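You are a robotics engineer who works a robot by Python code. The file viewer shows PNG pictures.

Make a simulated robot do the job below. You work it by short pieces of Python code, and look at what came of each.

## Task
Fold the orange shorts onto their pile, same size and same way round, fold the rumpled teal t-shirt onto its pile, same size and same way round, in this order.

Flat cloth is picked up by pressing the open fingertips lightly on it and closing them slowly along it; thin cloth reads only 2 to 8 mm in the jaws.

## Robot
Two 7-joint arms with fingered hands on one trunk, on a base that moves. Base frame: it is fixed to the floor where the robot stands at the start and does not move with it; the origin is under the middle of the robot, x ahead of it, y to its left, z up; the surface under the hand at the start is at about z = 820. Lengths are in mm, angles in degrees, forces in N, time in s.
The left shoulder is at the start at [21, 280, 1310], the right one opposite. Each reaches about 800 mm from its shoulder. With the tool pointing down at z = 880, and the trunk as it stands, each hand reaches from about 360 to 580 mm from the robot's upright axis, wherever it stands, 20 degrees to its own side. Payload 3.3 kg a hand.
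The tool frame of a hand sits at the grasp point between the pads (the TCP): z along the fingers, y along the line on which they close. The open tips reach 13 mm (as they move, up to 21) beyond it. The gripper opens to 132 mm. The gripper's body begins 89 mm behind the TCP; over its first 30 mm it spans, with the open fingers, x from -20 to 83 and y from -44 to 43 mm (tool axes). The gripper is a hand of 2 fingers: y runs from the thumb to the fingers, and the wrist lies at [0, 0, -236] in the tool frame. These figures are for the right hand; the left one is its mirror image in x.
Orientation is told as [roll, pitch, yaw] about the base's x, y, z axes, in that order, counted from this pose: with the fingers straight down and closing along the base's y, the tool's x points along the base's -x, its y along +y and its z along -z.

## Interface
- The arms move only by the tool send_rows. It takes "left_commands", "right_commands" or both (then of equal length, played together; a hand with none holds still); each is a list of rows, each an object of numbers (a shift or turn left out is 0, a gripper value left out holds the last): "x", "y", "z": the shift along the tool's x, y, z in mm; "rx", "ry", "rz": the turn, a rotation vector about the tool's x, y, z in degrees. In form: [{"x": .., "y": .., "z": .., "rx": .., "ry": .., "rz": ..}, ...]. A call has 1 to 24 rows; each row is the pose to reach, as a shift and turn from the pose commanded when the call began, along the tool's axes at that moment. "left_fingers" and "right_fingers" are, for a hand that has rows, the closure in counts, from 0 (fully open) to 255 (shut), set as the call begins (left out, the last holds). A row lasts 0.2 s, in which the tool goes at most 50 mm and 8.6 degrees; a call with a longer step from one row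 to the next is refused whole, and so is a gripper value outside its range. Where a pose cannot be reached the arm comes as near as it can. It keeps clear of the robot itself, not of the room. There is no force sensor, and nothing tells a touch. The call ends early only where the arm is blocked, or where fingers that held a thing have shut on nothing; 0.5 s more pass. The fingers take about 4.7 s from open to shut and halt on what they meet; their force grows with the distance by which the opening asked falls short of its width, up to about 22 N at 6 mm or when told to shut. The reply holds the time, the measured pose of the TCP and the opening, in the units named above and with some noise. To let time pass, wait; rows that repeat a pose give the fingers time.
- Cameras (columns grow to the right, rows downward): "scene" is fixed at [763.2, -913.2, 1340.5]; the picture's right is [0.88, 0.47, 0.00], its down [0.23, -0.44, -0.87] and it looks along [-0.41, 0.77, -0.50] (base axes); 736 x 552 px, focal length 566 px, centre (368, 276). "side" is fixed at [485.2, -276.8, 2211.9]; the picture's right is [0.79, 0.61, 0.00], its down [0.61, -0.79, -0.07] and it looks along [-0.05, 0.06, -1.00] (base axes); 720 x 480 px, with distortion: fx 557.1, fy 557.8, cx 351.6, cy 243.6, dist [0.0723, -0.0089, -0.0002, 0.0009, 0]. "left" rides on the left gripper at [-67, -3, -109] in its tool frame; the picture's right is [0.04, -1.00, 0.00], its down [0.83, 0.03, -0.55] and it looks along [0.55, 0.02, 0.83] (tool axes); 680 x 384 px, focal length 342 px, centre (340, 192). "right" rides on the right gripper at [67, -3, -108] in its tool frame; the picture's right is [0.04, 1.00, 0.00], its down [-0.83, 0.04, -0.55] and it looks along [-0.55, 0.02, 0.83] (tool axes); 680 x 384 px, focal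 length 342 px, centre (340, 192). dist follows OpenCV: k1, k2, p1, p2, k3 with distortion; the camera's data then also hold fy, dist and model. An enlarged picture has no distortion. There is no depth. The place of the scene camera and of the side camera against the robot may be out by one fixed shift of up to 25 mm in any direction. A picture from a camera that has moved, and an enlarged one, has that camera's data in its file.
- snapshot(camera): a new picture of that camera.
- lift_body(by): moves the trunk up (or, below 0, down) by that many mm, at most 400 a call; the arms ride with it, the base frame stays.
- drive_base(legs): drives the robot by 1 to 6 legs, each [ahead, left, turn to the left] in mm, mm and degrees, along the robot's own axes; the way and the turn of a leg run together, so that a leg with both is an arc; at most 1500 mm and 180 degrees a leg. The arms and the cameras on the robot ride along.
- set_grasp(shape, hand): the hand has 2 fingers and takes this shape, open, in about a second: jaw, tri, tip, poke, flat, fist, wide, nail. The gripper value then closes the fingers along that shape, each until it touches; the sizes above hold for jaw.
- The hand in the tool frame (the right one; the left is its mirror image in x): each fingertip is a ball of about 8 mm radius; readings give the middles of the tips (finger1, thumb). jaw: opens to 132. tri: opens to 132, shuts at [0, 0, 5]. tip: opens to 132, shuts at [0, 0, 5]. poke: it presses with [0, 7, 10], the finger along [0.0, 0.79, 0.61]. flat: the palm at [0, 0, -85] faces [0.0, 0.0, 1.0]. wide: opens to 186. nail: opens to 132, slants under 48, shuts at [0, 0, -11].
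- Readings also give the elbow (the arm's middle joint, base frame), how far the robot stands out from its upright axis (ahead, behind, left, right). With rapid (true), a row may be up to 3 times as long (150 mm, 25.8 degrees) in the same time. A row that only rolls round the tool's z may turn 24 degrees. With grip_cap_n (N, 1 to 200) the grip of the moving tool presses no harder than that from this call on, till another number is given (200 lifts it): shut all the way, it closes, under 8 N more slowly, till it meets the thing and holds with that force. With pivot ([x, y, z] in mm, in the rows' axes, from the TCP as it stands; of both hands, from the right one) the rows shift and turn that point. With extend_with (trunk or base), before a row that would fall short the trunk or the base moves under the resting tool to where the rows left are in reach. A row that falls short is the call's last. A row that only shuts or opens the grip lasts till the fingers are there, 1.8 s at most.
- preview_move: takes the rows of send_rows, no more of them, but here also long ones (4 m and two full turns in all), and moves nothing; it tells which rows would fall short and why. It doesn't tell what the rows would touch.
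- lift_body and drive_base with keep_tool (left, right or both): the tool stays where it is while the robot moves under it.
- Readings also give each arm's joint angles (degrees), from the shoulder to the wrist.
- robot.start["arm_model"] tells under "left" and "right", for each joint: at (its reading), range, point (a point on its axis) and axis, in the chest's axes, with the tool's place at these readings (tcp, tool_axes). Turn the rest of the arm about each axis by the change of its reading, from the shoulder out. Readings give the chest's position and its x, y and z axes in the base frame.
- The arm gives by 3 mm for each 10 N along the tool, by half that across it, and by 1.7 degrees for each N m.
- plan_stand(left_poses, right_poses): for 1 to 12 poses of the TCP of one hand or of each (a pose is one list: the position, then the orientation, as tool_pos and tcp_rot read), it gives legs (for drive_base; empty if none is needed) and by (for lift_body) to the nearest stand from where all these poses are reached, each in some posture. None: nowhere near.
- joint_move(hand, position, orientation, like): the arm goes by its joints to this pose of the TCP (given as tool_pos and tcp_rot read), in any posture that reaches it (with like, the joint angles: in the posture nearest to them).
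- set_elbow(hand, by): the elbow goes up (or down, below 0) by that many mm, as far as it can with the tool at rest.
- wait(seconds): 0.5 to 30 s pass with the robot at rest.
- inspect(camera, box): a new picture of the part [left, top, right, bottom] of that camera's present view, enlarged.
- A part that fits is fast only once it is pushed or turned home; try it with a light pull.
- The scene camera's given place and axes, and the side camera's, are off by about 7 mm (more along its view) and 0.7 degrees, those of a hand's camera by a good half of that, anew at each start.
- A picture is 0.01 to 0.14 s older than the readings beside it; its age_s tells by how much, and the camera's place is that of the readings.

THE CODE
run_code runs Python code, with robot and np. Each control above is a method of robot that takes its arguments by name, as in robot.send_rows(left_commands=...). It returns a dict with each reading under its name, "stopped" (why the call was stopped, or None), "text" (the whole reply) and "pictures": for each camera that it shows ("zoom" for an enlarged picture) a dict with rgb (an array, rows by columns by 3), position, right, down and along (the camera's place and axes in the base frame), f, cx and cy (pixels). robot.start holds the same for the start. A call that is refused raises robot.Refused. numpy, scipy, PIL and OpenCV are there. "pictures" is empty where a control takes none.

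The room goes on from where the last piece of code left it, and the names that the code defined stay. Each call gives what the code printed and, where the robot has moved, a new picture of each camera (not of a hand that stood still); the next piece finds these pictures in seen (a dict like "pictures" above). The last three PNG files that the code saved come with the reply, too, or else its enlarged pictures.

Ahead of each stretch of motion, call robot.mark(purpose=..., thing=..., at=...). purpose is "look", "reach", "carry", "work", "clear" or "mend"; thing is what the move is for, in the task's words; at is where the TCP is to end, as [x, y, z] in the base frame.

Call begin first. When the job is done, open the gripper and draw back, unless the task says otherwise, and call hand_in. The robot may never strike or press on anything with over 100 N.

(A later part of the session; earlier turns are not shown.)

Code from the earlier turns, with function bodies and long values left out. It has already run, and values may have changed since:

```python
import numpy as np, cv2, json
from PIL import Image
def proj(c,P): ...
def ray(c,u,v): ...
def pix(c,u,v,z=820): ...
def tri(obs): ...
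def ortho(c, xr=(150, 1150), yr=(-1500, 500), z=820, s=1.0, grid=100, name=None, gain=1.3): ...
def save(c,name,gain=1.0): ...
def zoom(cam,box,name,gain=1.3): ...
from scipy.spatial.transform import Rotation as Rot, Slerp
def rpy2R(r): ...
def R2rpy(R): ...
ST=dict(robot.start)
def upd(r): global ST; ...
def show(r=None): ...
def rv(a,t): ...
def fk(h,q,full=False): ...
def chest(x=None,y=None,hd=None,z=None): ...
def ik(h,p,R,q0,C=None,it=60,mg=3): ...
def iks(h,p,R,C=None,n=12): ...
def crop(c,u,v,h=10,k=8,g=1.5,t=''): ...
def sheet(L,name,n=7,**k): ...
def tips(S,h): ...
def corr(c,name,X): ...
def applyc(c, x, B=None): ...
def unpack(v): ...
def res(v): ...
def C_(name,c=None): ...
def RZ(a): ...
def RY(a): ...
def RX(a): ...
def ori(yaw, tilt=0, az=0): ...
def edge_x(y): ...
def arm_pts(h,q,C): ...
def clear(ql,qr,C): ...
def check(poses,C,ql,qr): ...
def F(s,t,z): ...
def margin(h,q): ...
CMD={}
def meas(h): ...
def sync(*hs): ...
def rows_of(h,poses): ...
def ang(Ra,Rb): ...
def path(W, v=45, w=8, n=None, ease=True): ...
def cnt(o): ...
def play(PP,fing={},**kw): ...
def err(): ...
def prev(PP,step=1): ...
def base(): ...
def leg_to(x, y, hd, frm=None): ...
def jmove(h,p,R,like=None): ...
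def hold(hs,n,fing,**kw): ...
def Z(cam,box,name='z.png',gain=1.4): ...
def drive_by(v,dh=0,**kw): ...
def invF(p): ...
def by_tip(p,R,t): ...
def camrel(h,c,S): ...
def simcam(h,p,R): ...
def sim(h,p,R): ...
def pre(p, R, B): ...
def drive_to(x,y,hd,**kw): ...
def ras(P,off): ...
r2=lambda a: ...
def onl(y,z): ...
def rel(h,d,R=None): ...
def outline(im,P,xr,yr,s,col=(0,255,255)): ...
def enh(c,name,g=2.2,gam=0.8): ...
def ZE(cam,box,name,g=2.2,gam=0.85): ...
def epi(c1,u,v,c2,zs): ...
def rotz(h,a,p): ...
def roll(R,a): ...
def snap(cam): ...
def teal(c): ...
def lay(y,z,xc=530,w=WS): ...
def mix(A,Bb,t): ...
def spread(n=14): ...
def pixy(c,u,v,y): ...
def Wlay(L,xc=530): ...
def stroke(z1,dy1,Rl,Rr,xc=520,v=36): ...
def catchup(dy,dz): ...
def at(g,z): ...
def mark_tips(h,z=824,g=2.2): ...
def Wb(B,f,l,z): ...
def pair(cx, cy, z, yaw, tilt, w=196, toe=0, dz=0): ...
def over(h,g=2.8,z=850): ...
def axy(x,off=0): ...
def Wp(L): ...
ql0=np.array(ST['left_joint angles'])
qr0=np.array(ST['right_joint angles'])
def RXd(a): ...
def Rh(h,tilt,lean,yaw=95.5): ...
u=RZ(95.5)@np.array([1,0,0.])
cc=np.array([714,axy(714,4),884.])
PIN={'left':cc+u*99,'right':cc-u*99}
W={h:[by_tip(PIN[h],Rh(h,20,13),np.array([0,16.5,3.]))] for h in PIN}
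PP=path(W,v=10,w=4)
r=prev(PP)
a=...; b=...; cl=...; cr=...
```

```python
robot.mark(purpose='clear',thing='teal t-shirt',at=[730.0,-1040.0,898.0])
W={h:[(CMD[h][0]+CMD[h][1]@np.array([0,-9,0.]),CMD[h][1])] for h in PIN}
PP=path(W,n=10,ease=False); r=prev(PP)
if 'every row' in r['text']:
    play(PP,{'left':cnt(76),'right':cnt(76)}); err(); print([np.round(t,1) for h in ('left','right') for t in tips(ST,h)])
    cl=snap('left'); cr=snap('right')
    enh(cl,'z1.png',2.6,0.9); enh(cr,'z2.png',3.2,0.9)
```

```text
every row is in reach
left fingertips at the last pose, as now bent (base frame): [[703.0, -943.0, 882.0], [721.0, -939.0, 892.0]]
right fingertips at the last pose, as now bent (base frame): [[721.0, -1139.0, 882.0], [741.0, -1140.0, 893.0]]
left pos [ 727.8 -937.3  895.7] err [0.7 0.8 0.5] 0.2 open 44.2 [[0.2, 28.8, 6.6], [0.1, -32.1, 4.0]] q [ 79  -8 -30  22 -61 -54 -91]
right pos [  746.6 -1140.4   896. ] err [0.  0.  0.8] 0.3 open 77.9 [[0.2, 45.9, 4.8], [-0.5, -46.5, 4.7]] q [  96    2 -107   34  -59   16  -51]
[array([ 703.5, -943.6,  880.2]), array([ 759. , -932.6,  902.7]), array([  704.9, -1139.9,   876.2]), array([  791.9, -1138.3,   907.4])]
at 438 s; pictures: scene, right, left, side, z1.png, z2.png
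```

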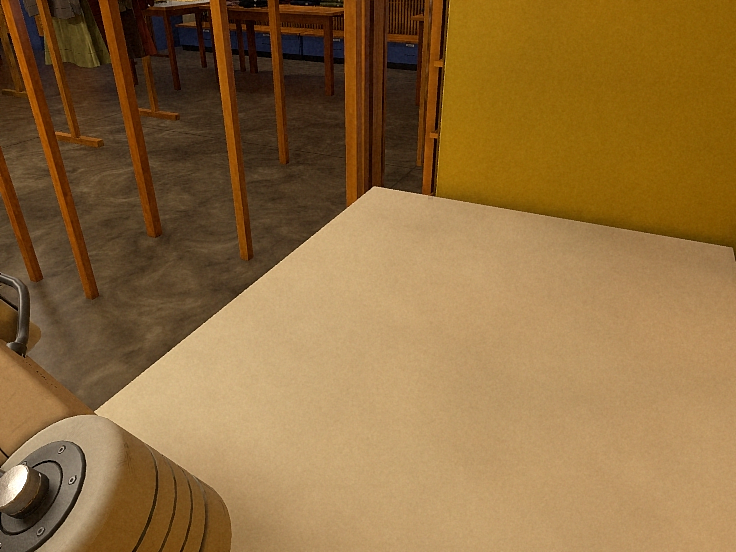

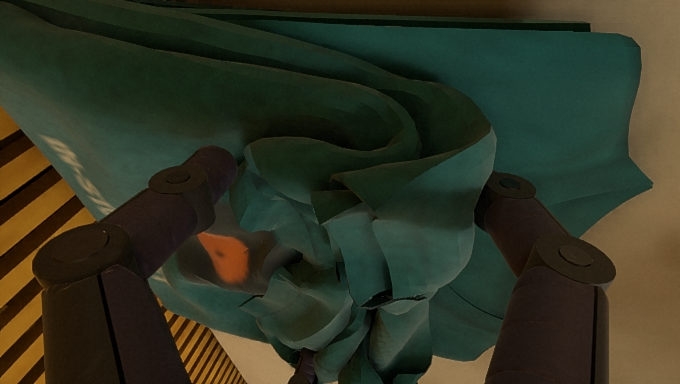

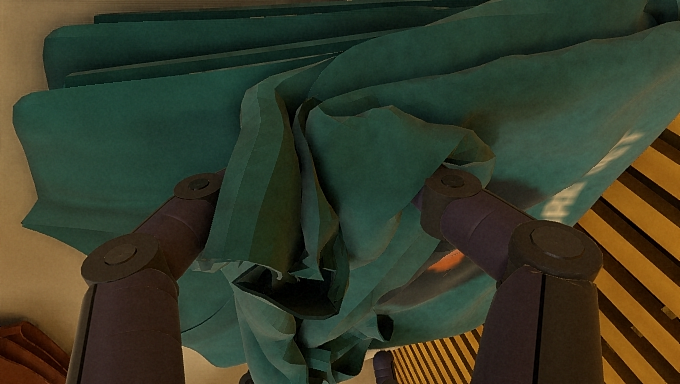

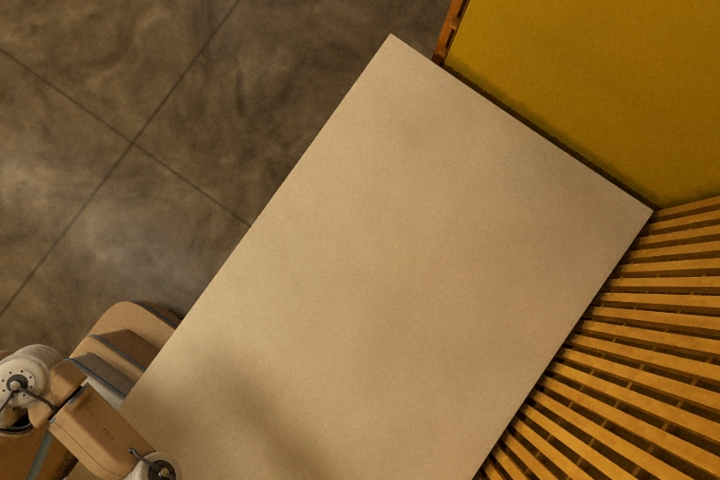

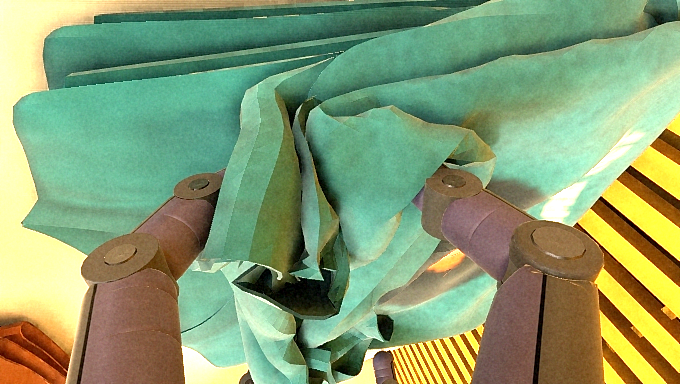

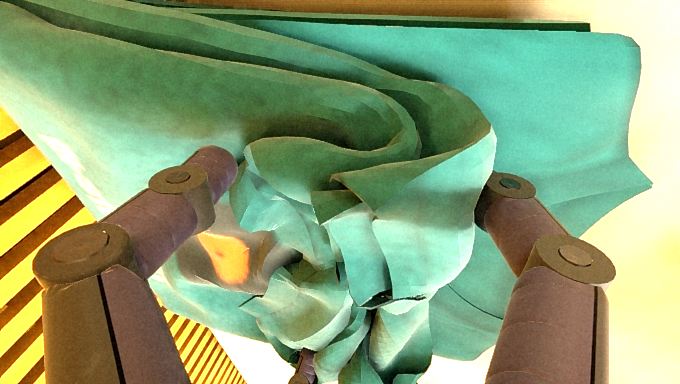

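```python
r=robot.snapshot(camera='left'); print([k for k in r.keys()]); print(r['text'][:600])
for z in (870,880,890,900): print(z,'R lip end',pix(cr,245,150,z),pix(cr,232,180,z),'R collar tip',pix(cr,240,305,z),'| L lip end',pix(cl,494,155,z),pix(cl,470,130,z))
zl=ZE('left',[190,70,530,384],'z1.png',2.6); zr=ZE('right',[170,70,510,384],'z2.png',3.2)
```

```text
['stopped', 'text', 'taken', 'pictures']
taken
870 R lip end [  805.1 -1111.6   870. ] [  818.5 -1084.4   870. ] R collar tip [ 850.1 -890.3  870. ] | L lip end [ 837.  -960.7  870. ] [ 810.4 -940.8  870. ]
880 R lip end [  797.5 -1122.1   880. ] [  809.6 -1097.3   880. ] R collar tip [ 838.4 -920.5  880. ] | L lip end [ 823.4 -950.9  880. ] [ 799.2 -932.8  880. ]
890 R lip end [  789.8 -1132.6   890. ] [  800.7 -1110.2   890. ] R collar tip [ 826.7 -950.8  890. ] | L lip end [ 809.8 -941.2  890. ] [ 788.  -924.9  890. ]
900 R lip end [  782.1 -1143.1   900. ] [  791.9 -1123.1   900. ] R collar tip [ 815.  -981.1  900. ] | L lip end [ 796.3 -931.4  900. ] [ 776.9 -916.9  900. ]
at 444 s; pictures: z1.png, z2.png
```

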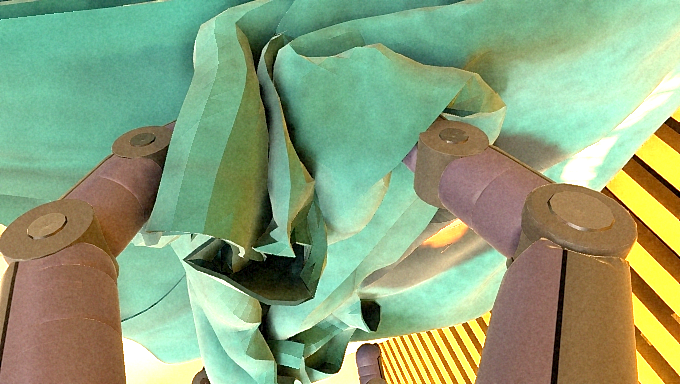

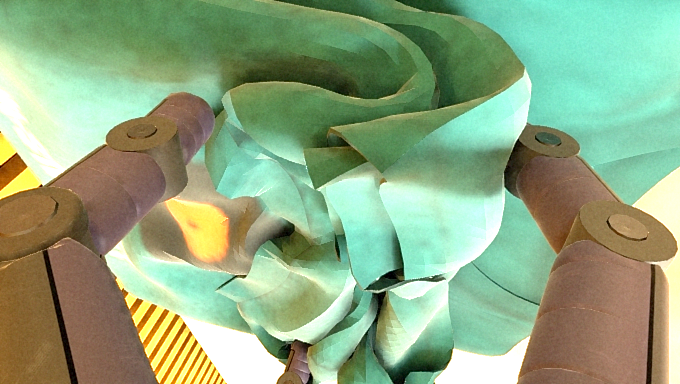

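```python
print(ST['text']); r=upd(robot.wait(seconds=0.5)); print(r['text']); err()
```

```text
time_s: 436.3
left_tool_pos: [727.8, -937.3, 895.7]
left_tcp_rot: [-19.9, 13.1, 95.7]
left_opening: 44.2
left_shape: jaw
left_fingertips: [[0.2, 28.8, 6.6], [0.1, -32.1, 4.0]]
left_joint angles: [79.3, -7.6, -29.6, 22.1, -61.2, -54.5, -91.3]
left_elbow: [419.0, -793.0, 1139.0]
right_tool_pos: [746.6, -1140.4, 896.0]
right_tcp_rot: [-20.1, -12.8, 95.3]
right_opening: 77.9
right_shape: jaw
right_fingertips: [[0.2, 45.9, 4.8], [-0.5, -46.5, 4.7]]
right_joint angles: [96.0, 2.3, -107.3, 34.2, -58.9, 15.6, -51.2]
right_elbow: [449.0, -1284.0, 1190.0]
left joints allow a turn about the tool's z of: [80.0, -210.0]
right joints allow a turn about the tool's z of: [240.0, -150.0]
trunk travel left (down, up): [-459.0, 302.0]
robot x, y, heading: [119.7, -1035.5, 3.0]
stands out: [680.0, 310.0, 340.0, 340.0]
chest position: [131.2, -1035.1, 1176.8]
chest axes: [[0.9982, 0.0481, -0.0358], [-0.0481, 0.9988, 0.0003], [0.0358, 0.0014, 0.9994]]
time_s: 447.9
left_tool_pos: [727.9, -937.3, 895.7]
left_tcp_rot: [-19.9, 13.1, 95.7]
left_opening: 43.2
left_shape: jaw
left_fingertips: [[0.2, 28.8, 6.6], [-0.6, -31.1, 4.1]]
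left_joint angles: [79.3, -7.6, -29.6, 22.1, -61.2, -54.5, -91.3]
left_elbow: [419.0, -793.0, 1139.0]
right_tool_pos: [746.6, -1140.3, 896.1]
right_tcp_rot: [-20.1, -12.8, 95.3]
right_opening: 77.9
right_shape: jaw
right_fingertips: [[0.2, 45.9, 4.8], [-0.5, -46.5, 4.7]]
right_joint angles: [96.0, 2.3, -107.3, 34.2, -58.9, 15.6, -51.2]
right_elbow: [449.0, -1284.0, 1190.0]
trunk travel left (down, up): [-459.0, 302.0]
robot x, y, heading: [119.7, -1035.5, 3.0]
stands out: [680.0, 310.0, 340.0, 340.0]
chest position: [131.3, -1035.1, 1176.8]
chest axes: [[0.9982, 0.0481, -0.0358], [-0.0481, 0.9988, 0.0003], [0.0358, 0.0015, 0.9994]]
left pos [ 727.9 -937.3  895.7] err [0.8 0.8 0.5] 0.2 open 43.2 [[0.2, 28.8, 6.6], [-0.6, -31.1, 4.1]] q [ 79  -8 -30  22 -61 -54 -91]
right pos [  746.6 -1140.3   896.1] err [0.  0.1 0.9] 0.3 open 77.9 [[0.2, 45.9, 4.8], [-0.5, -46.5, 4.7]] q [  96    2 -107   34  -59   16  -51]
at 448 s; pictures: scene, side
```

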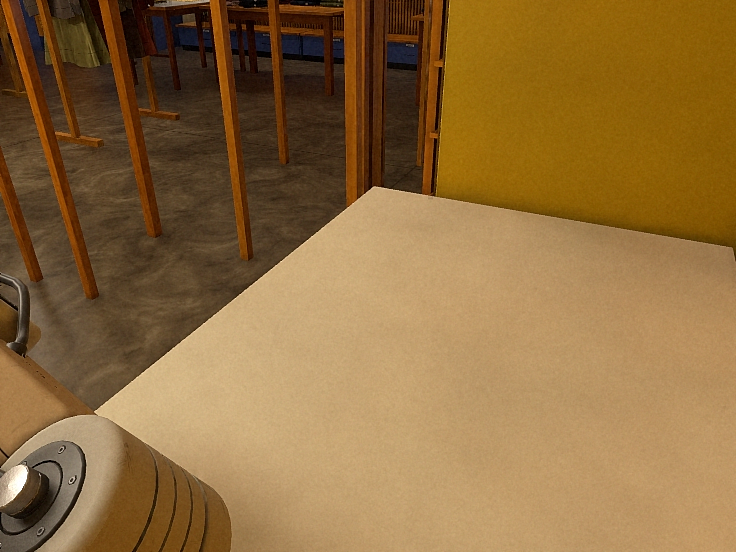

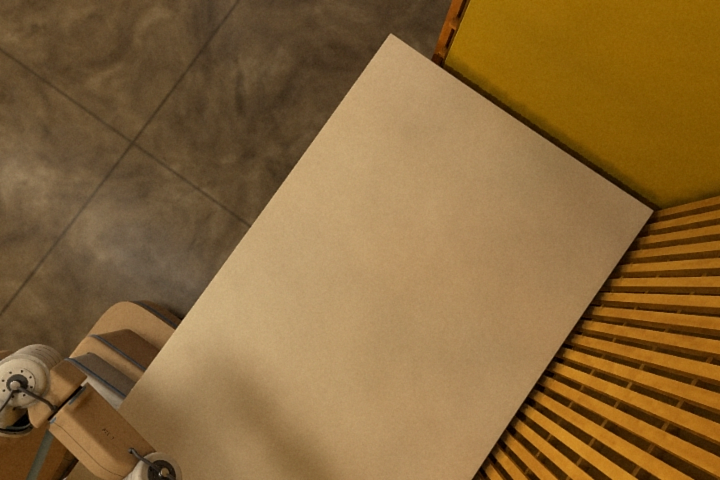

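```python
robot.mark(purpose='work',thing='teal t-shirt',at=[590.0,-1050.0,900.0])
ql0=np.array(ST['left_joint angles']); qr0=np.array(ST['right_joint angles'])
tfl=np.array([0,-31.5,4.]); tfr=np.array([0,-46.5,4.7])
W={'left':[by_tip((745,-934,902),Rh('left',17,13),tfl),by_tip((720,-937,904),Rh('left',12,12),tfl),by_tip((690,-940,905),Rh('left',8,10),tfl)],
   'right':[by_tip((786,-1137,895),Rh('right',15,15),tfr),by_tip((750,-1140,896),Rh('right',11,13),tfr),by_tip((712,-1144,898),Rh('right',7,10),tfr)]}
check([(*a,*b) for a,b in zip(W['left'],W['right'])],chest(),ql0,qr0)
PP=path(W,v=12,w=3); r=prev(PP)
if 'every row' in r['text']:
    play(PP,{'left':cnt(44),'right':cnt(76)}); err(); print([np.round(t,1) for h in ('left','right') for t in tips(ST,h)])
    cl=snap('left'); cr=snap('right')
    enh(cl,'z1.png',2.4,0.9); enh(cr,'z2.png',3.0,0.9)
```

```text
[0. 0. 0. 0.] [ 81  -9 -27  16 -61 -55 -94] [  94   -6 -130   18  -51   42  -45] [123.  63.  64. 106.]
[0. 0. 0. 0.] [ 84 -10 -23  12 -67 -59 -92] [  95   -4 -106   19  -71   24  -63] [124.  62.  65. 112.]
[0. 0. 0. 0.] [ 86 -11 -23  11 -77 -60 -83] [ 94   5 -90  38 -81   6 -58] [125.  60.  80. 119.]
every row is in reach
left fingertips at the last pose, as now bent (base frame): [[631.0, -947.0, 895.0], [690.0, -939.0, 905.0]]
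right fingertips at the last pose, as now bent (base frame): [[621.0, -1150.0, 887.0], [713.0, -1144.0, 898.0]]
left pos [ 658.4 -943.   905.3] err [-0.   0.1  0.7] 0.3 open 44.2 [[0.0, 29.6, 5.9], [-0.6, -31.1, 4.1]] q [ 83 -10 -19  18 -81 -65 -79]
right pos [  665.7 -1148.1   897.2] err [0.2 0.2 0.2] 0.2 open 77.9 [[0.2, 45.9, 4.8], [-0.5, -46.5, 4.7]] q [ 100    6 -105   49  -72   18  -47]
[array([ 630.3, -947.6,  895.4]), array([ 689.6, -939.3,  905.6]), array([  620.8, -1150.9,   887. ]), array([  712.2, -1143.2,   898.2])]
at 454 s; pictures: scene, right, left, side, z1.png, z2.png
```

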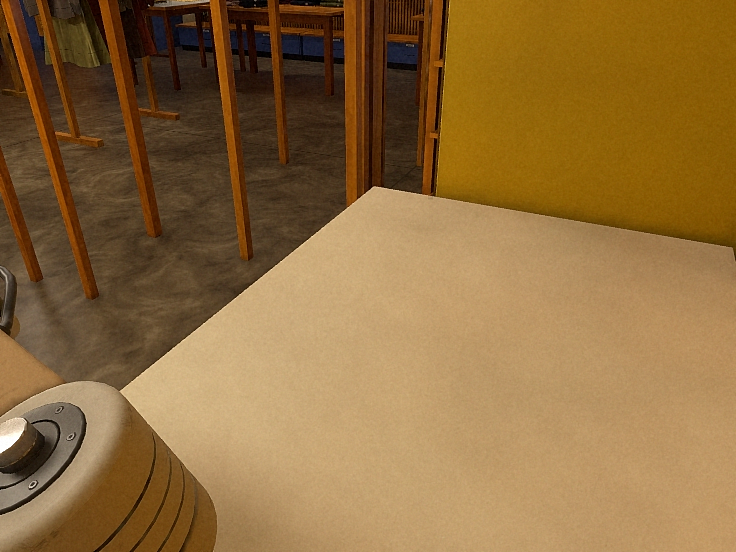

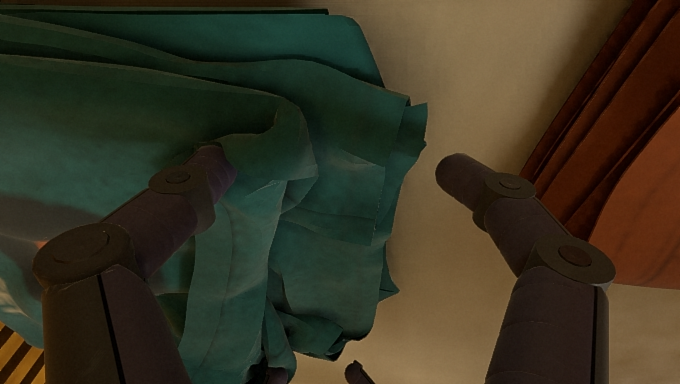

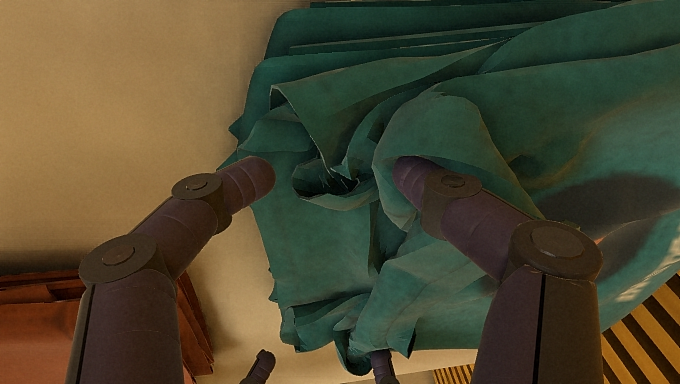

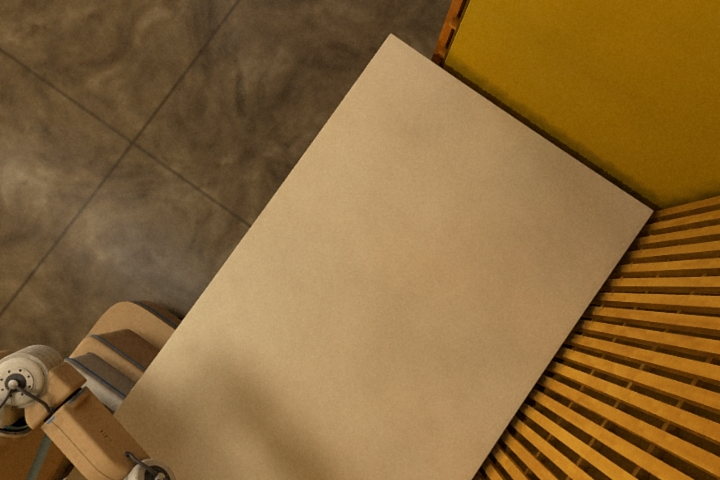

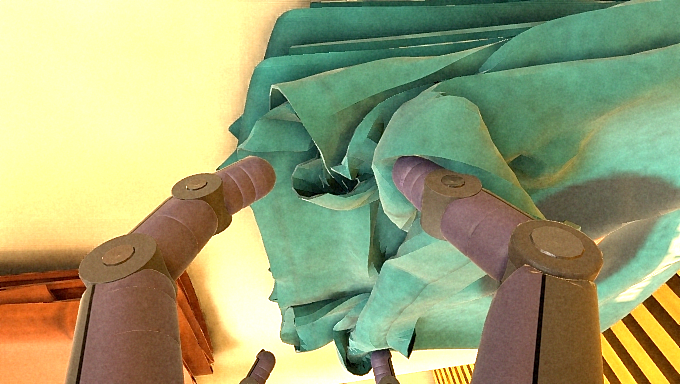

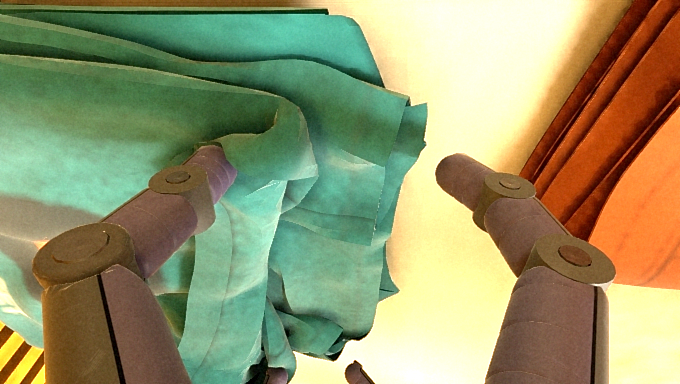

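```python
ql0=np.array(ST['left_joint angles']); qr0=np.array(ST['right_joint angles'])
W={'left':[by_tip((655,-942,906),Rh('left',4,10),tfl),by_tip((615,-945,903),Rh('left',0,10),tfl)],
   'right':[by_tip((676,-1146,899),Rh('right',1,10),tfr),by_tip((636,-1149,899),Rh('right',-4,10),tfr)]}
check([(*a,*b) for a,b in zip(W['left'],W['right'])],chest(),ql0,qr0)
PP=path(W,v=13,w=3); r=prev(PP)
if 'every row' in r['text']:
    play(PP); err(); print([np.round(t,1) for h in ('left','right') for t in tips(ST,h)])
    cl=snap('left'); cr=snap('right')
    enh(cl,'z1.png',2.2,0.9); enh(cr,'z2.png',2.8,0.9)
```

```text
[7. 1. 0. 0.] [ 88 -13 -22   5 -81 -61 -81] [ 100    7 -104   52  -77   22  -46] [124.  58.  84. 125.]
[21.  3.  0.  0.] [ 85 -14  -1   5 -81 -82 -83] [ 100   11 -101   61  -81   22  -42] [121.  59.  91. 128.]
left hand would fall short: row 3, 4, 5, 6, 7 (row 3: the arm would meet the robot's body; short by 6.0 mm and 1.0 degrees; another posture of the arm reaches the last pose; with extend_with the robot looks for a place from which the rows are in reach)
left fingertips at the last pose, as now bent (base frame): [[554.0, -951.0, 901.0], [615.0, -944.0, 903.0]]
right fingertips at the last pose, as now bent (base frame): [[544.0, -1158.0, 905.0], [637.0, -1148.0, 899.0]]
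at 454 s; pictures: scene, side
```

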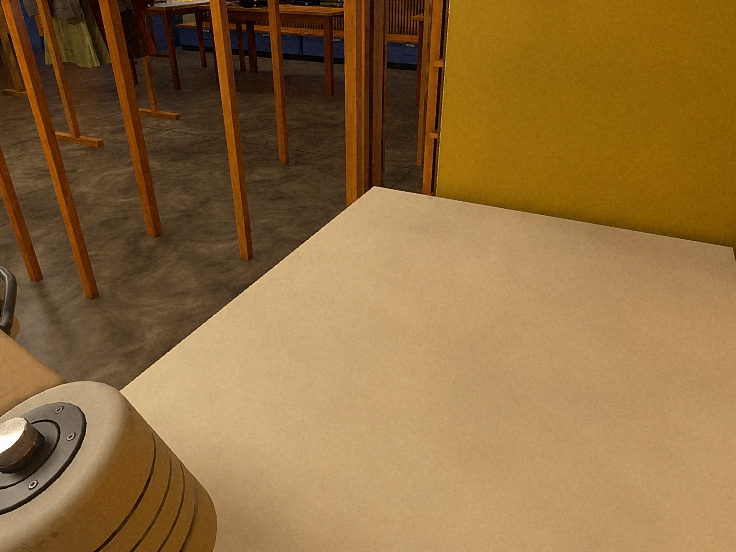

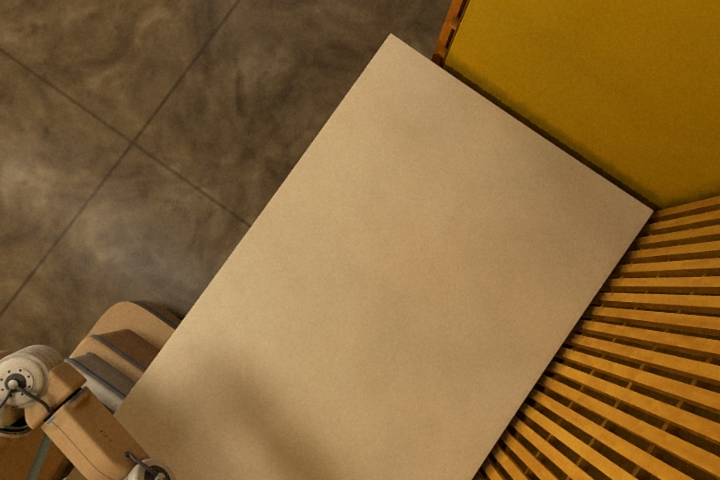

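```python
done=False
for t1,t2,ln in ((12,16,10),(14,20,10),(14,20,16),(16,24,16)):
    W['left']=[by_tip((655,-942,906),Rh('left',t1,ln),tfl),by_tip((615,-945,904),Rh('left',t2,ln),tfl)]
    PP=path(W,v=13,w=3); print(t1,t2,ln); r=prev(PP)
    if 'every row' in r['text']: done=True; break
if done:
    play(PP); err(); print([np.round(t,1) for h in ('left','right') for t in tips(ST,h)])
    cl=snap('left'); cr=snap('right')
    enh(cl,'z1.png',2.2,0.9); enh(cr,'z2.png',2.8,0.9)
```

```text
12 16 10
every row is in reach
left fingertips at the last pose, as now bent (base frame): [[557.0, -953.0, 886.0], [615.0, -944.0, 904.0]]
right fingertips at the last pose, as now bent (base frame): [[544.0, -1158.0, 905.0], [637.0, -1148.0, 899.0]]
left pos [ 584.  -948.5  899.1] err [ 0.2  0.3 -0.1] 0.1 open 43.9 [[0.0, 29.6, 5.9], [-0.6, -31.1, 4.1]] q [ 94  10 -89  86 -79 -12 -10]
right pos [  589.8 -1154.8   906.9] err [-0.5 -0.   0.1] 0.3 open 77.9 [[0.2, 45.9, 4.8], [-0.5, -46.5, 4.7]] q [ 106   11 -113   69  -70   29  -34]
[array([ 557.5, -953.5,  885.5]), array([ 614.8, -944.1,  903.5]), array([  543.9, -1159.1,   905.1]), array([  635.5, -1148.6,   899.3])]
at 457 s; pictures: scene, right, left, side, z1.png, z2.png
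```

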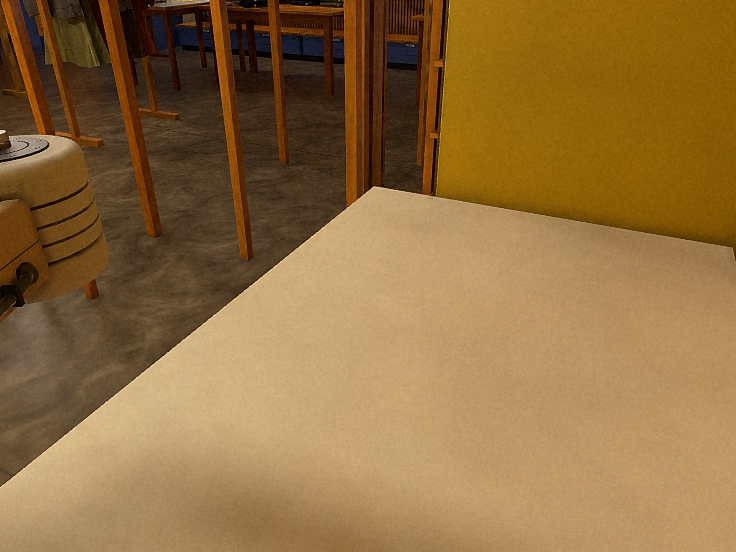

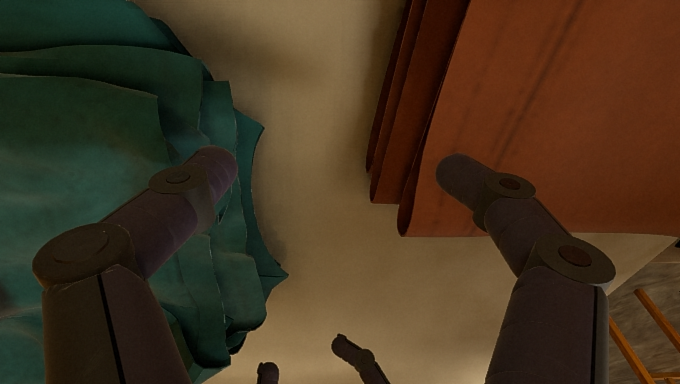

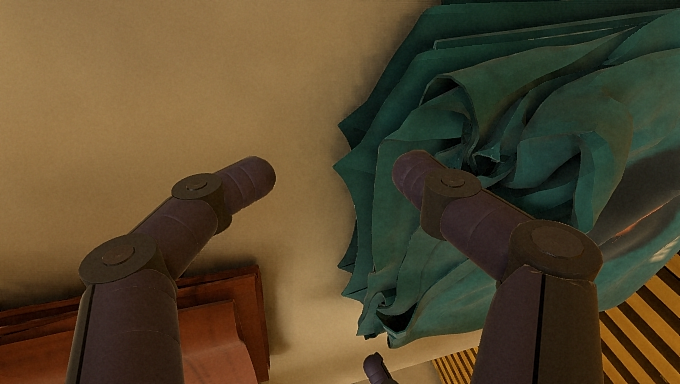

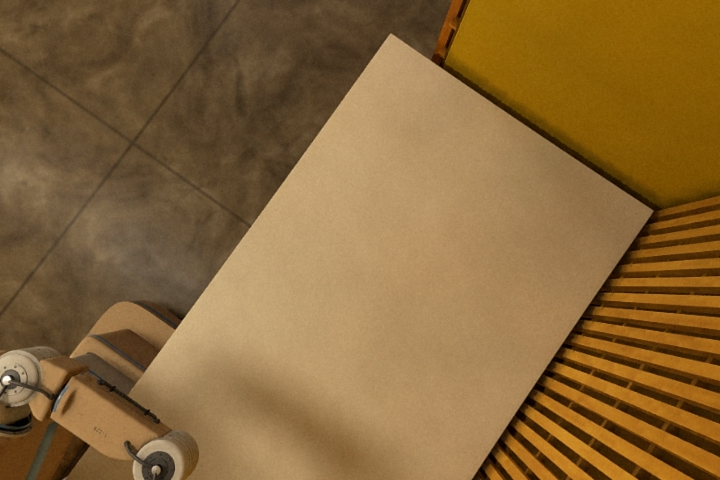

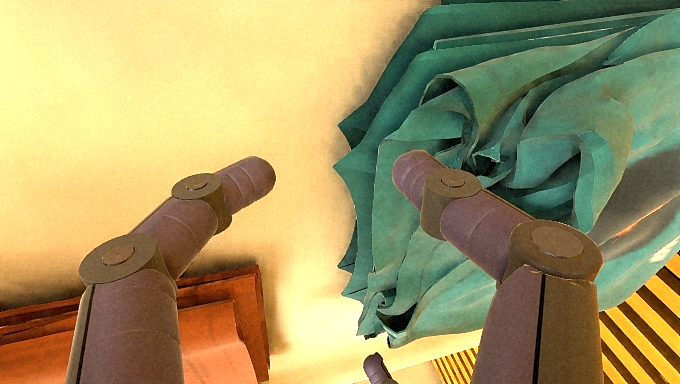

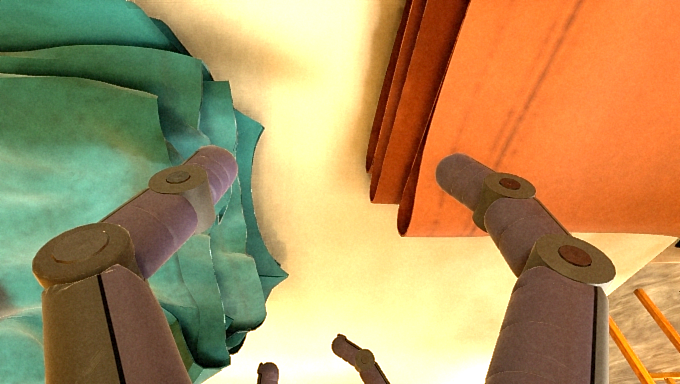

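```python
cl0=cl; cr0=cr
robot.mark(purpose='mend',thing='teal t-shirt',at=[705.0,-935.0,975.0])
W={'left':[(np.array([600,-945,945.]),Rh('left',18,8)),(np.array([690,-925,985.]),Rh('left',22,8))],
   'right':[(np.array([592,-1160,965.]),Rh('right',4,8)),(np.array([660,-1170,1090.]),Rh('right',24,0))]}
PP=path(W,v=30,w=5); r=prev(PP)
if 'every row' in r['text']:
    play(PP,{'left':cnt(70),'right':cnt(100)}); err()
    cl=snap('left'); cr=snap('right')
    enh(cl,'z1.png',2.2,0.9); enh(cr,'z2.png',2.8,0.9)
    a=ortho(cl,(560,1020),(-1250,-830),z=880,s=1.5,grid=50,gain=2.6); b=ortho(cr,(560,1020),(-1250,-830),z=880,s=1.5,grid=50,gain=3.2)
    Image.fromarray(np.hstack([a,b])).save('o1.png')
```

```text
every row is in reach
left fingertips at the last pose, as now bent (base frame): [[665.0, -929.0, 969.0], [720.0, -920.0, 993.0]]
right fingertips at the last pose, as now bent (base frame): [[620.0, -1173.0, 1067.0], [705.0, -1165.0, 1105.0]]
left pos [ 689.5 -924.2  985. ] err [-0.5  0.8  0. ] 0.2 open 69.3 [[-0.3, 42.6, 4.8], [0.1, -43.9, 4.0]] q [ 111    1 -108   58  -67   10  -25]
right pos [  658.8 -1169.3  1090.3] err [-1.2  0.7  0.3] 0.4 open 98.7 [[-0.1, 57.8, 5.7], [-0.4, -56.7, 5.0]] q [ 132   11 -116   78  -70   21  -25]
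at 460 s; pictures: scene, right, left, side, z1.png, z2.png, o1.png
```

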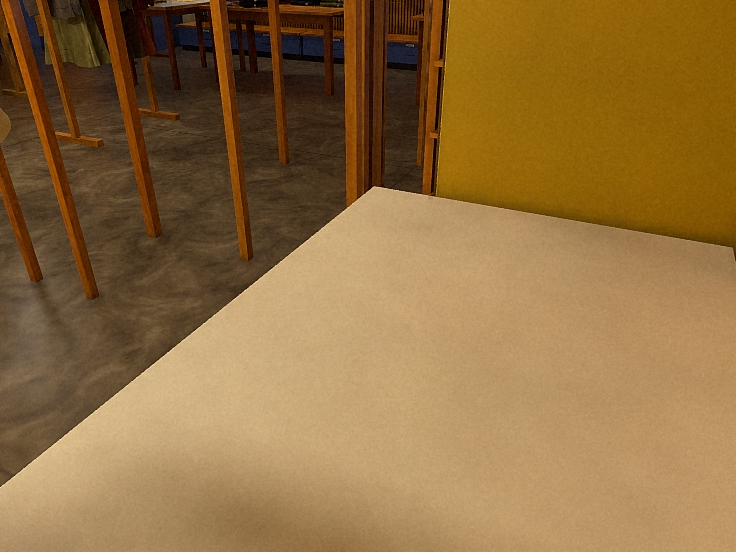

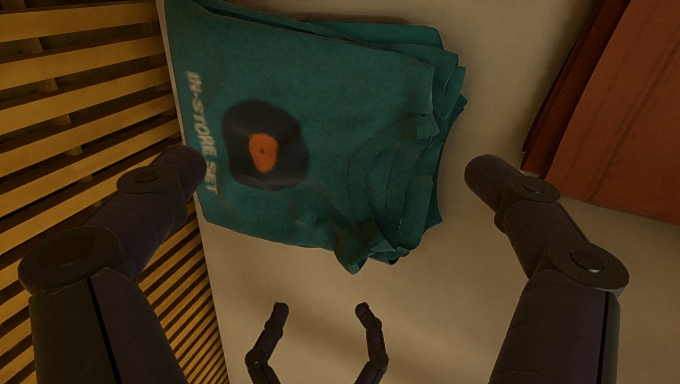

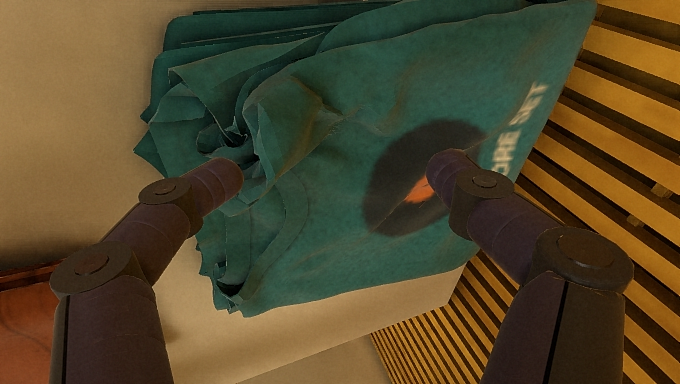

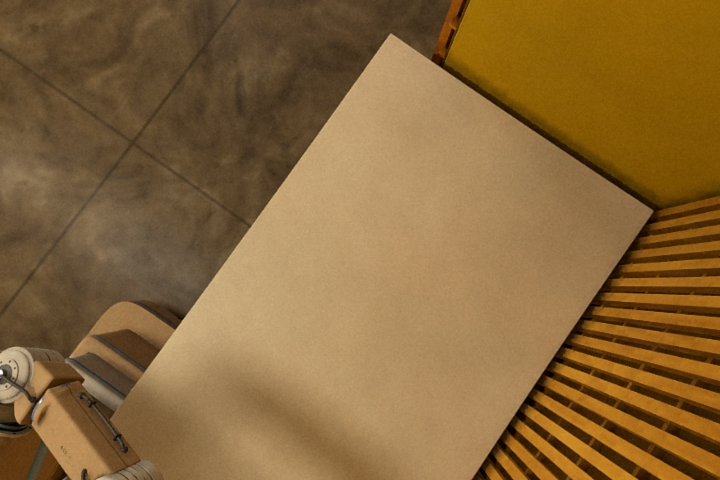

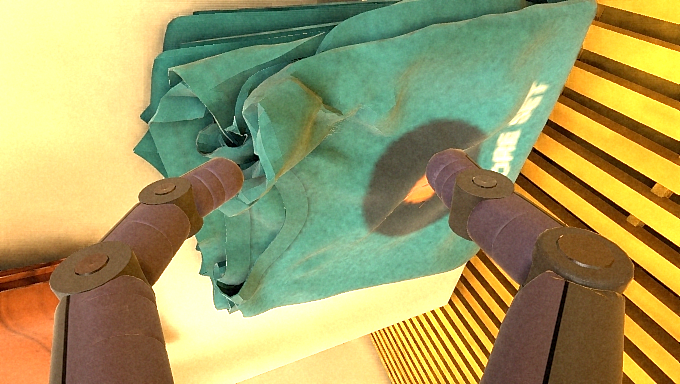

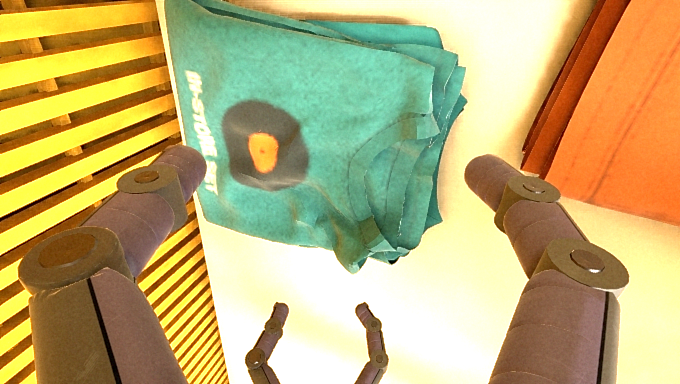

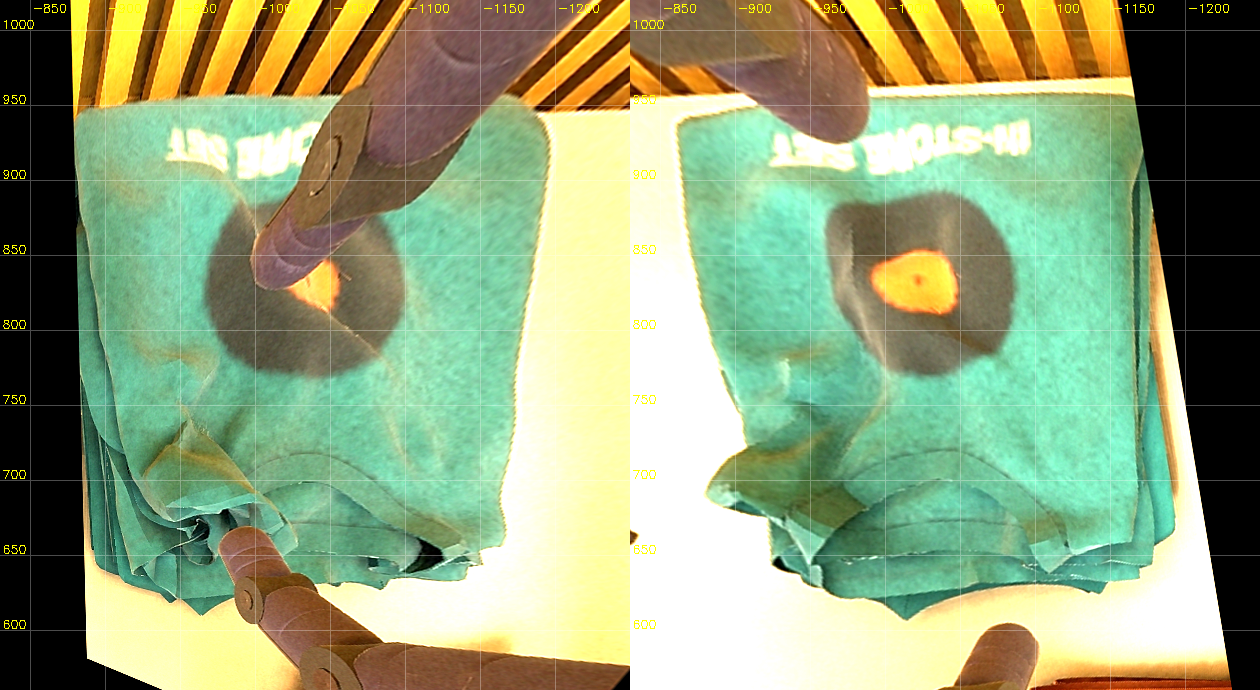

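```python
zl=ZE('left',[140,30,400,230],'z1.png',2.3); zr=ZE('right',[280,170,460,290],'z2.png',3.0)
```

```text
at 460 s; pictures: z1.png, z2.png
```

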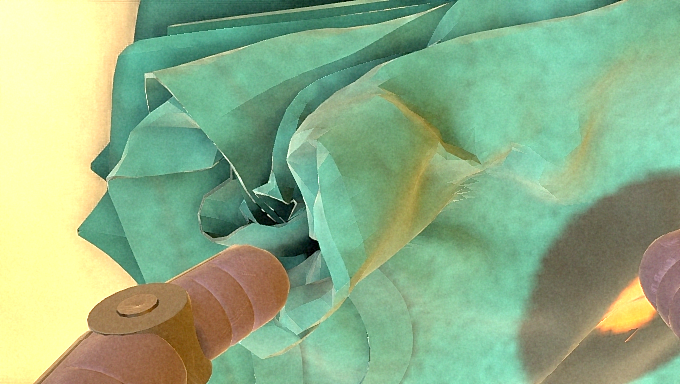

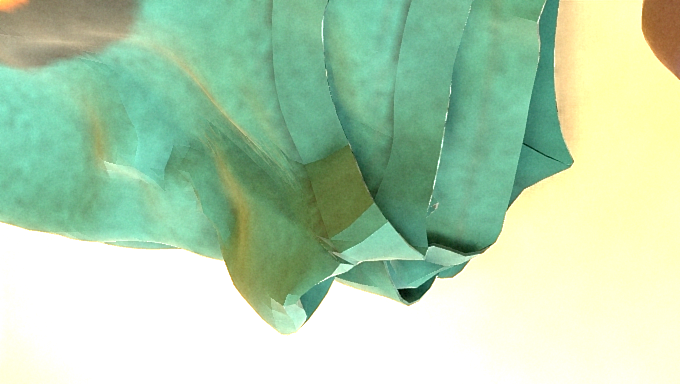

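```python
for uv in ((290,155),(320,145),(305,125),(380,92),(440,145)):
    print(uv,tri([(zr,288,334),(zl,*uv)]))
print('collar tip',tri([(zr,425,258),(zl,262,358)]))
print('base of corner',tri([(zr,172,148),(zl,478,163)]),tri([(zr,240,215),(zl,440,145)]))
print('wrinkle',tri([(zr,108,165),(zl,517,146)]))
print('hem corner',tri([(zr,408,304),(zl,148,75)]))
print('T of SET',tri([(cr,207,192),(cl,540,85)]))
# overlay of the ray of the corner's top from the right camera in the left zoom
im=np.clip(zl['rgb']*2.3,0,255).astype(np.uint8).copy()
for (u,v),col in (((288,334),(255,0,0)),((228,270),(0,0,255))):
  for z in range(870,950,10):
    p=pix(zr,u,v,z); q=proj(zl,p); cv2.circle(im,(int(q[0]),int(q[1])),3,col,-1); cv2.putText(im,str(z),(int(q[0])+4,int(q[1])),0,0.35,col,1)
Image.fromarray(im).save('m.png')
```

```text
(290, 155) (array([ 673.8, -926. ,  919.7]), [array([13.9,  4.5]), array([21.8,  0.4])])
(320, 145) (array([ 677.9, -924.1,  918.4]), [array([4.2, 1.2]), array([6.4, 0.1])])
(305, 125) (array([ 676.8, -920.2,  914.8]), [array([8.6, 2.6]), array([13.5,  0.3])])
(380, 92) (array([ 687.4, -913.4,  911.4]), [array([-16.3,  -2.6]), array([-24.7,   0.1])])
(440, 145) (array([ 692.2, -923.4,  923.8]), [array([-36.9,  -2.7]), array([-53.4,   2.1])])
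collar tip (array([ 647.3, -988.5,  922.7]), [array([-21.4,  -7.4]), array([-25.5,   3.8])])
base of corner (array([ 745.3, -955.8,  878.9]), [array([12.3,  0.8]), array([13.4,  0.9])]) (array([ 717.8, -941.4,  888.6]), [array([-7.3, -0.5]), array([-8.8, -0.2])])
wrinkle (array([ 761.6, -946.7,  888.8]), [array([27. ,  0.7]), array([30.1,  3.1])])
hem corner (array([ 640.9, -919.6,  876.8]), [array([6.3, 3.2]), array([10.9,  0.3])])
T of SET (array([ 909.9, -938.2,  894.2]), [array([ 2.6, -0.8]), array([4.9, 0.4])])
at 460 s; pictures: m.png
```

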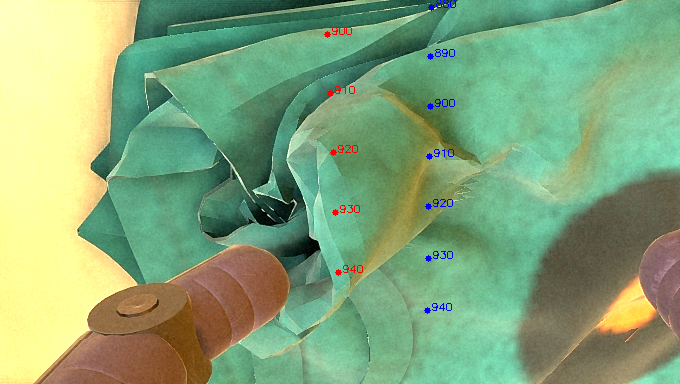

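```python
robot.mark(purpose='mend',thing='teal t-shirt',at=[625.0,-948.0,880.0])
tfl=np.array([0,-43.5,4.]); RLs=Rh('left',12,8)
W={'left':[by_tip((704,-940,965),Rh('left',16,8),tfl),by_tip((694,-944,924),RLs,tfl),by_tip((678,-943,901),Rh('left',10,8),tfl),by_tip((664,-941,884),Rh('left',8,8),tfl)]}
PP=path(W,v=12,w=3); r=prev(PP)
if 'every row' in r['text']:
    play(PP); err(); print(np.round(tips(ST,'left'),1))
    zr=ZE('right',[260,130,480,300],'z2.png',3.0)
```

```text
every row is in reach
left fingertips at the last pose, as now bent (base frame): [[579.0, -950.0, 871.0], [665.0, -940.0, 884.0]]
left pos [ 620.4 -945.1  881.7] err [-0.2  0.4 -0.2] 0.3 open 70.0 [[-0.3, 42.6, 4.8], [0.1, -43.9, 4.0]] q [ 100    0 -108   61  -67   12  -23]
right pos [  658.7 -1169.4  1090.3] err [-1.3  0.6  0.3] 0.4 open 98.7 [[-0.1, 57.8, 5.7], [-0.4, -56.7, 5.0]] q [ 132   11 -116   78  -70   21  -25]
[[ 579.2 -950.2  871.1]
 [ 664.2 -940.8  883.8]]
at 464 s; pictures: scene, left, side, z2.png
```

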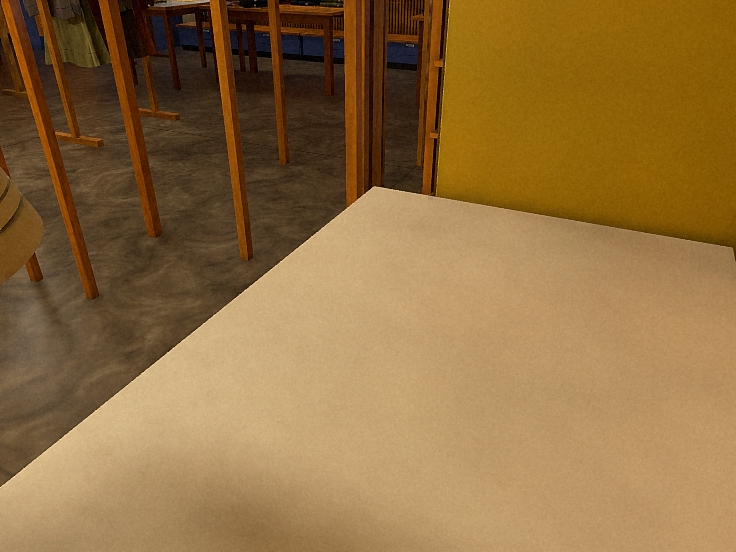

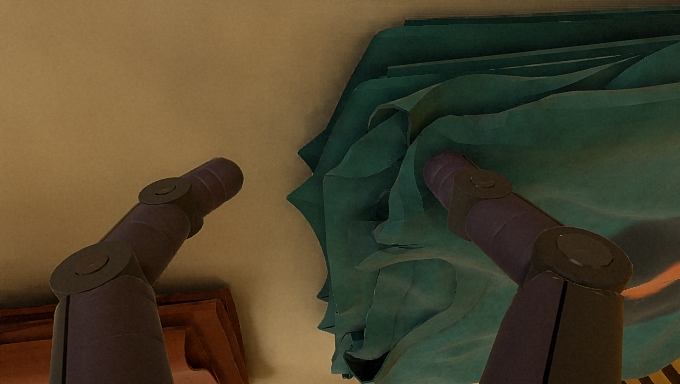

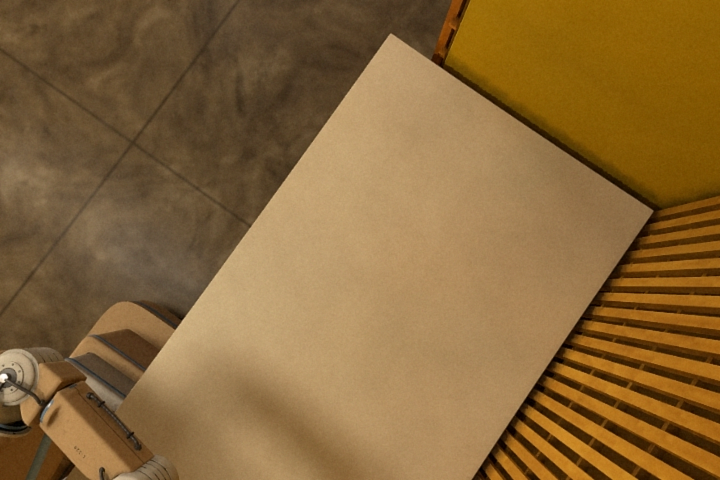

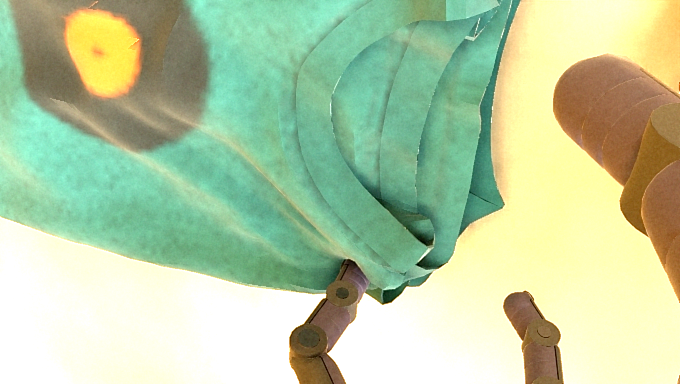

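```python
robot.mark(purpose='clear',thing='teal t-shirt',at=[635.0,-915.0,1090.0])
W={'left':[rel('left',(0,0,40)),(np.array([635,-915,1090.]),Rh('left',24,0))]}
PP=path(W,v=26,w=4); r=prev(PP)
if 'every row' in r['text']:
    P1={'left':PP['left']}
    play(P1); err()
    cl=snap('left'); cr=snap('right')
    zl=ZE('left',[200,0,560,280],'z1.png',2.4); zr=ZE('right',[140,0,500,290],'z2.png',3.0)
    a=ortho(cl,(560,1020),(-1250,-830),z=880,s=1.5,grid=50,gain=2.6); b=ortho(cr,(560,1020),(-1250,-830),z=880,s=1.5,grid=50,gain=3.2)
    Image.fromarray(np.hstack([a,b])).save('o1.png')
```

```text
every row is in reach
left fingertips at the last pose, as now bent (base frame): [[598.0, -918.0, 1068.0], [676.0, -910.0, 1103.0]]
left pos [ 634.5 -914.  1089.8] err [-0.5  1.  -0.2] 0.1 open 70.3 [[-0.3, 42.6, 4.8], [-0.1, -45.0, 4.8]] q [ 133   -2 -117   72  -70   24  -14]
right pos [  658.8 -1169.4  1090.1] err [-1.2  0.6  0.1] 0.4 open 98.7 [[-0.1, 57.8, 5.7], [-0.4, -56.7, 5.0]] q [ 132   10 -116   78  -70   21  -26]
at 468 s; pictures: scene, left, side, z1.png, z2.png, o1.png
```

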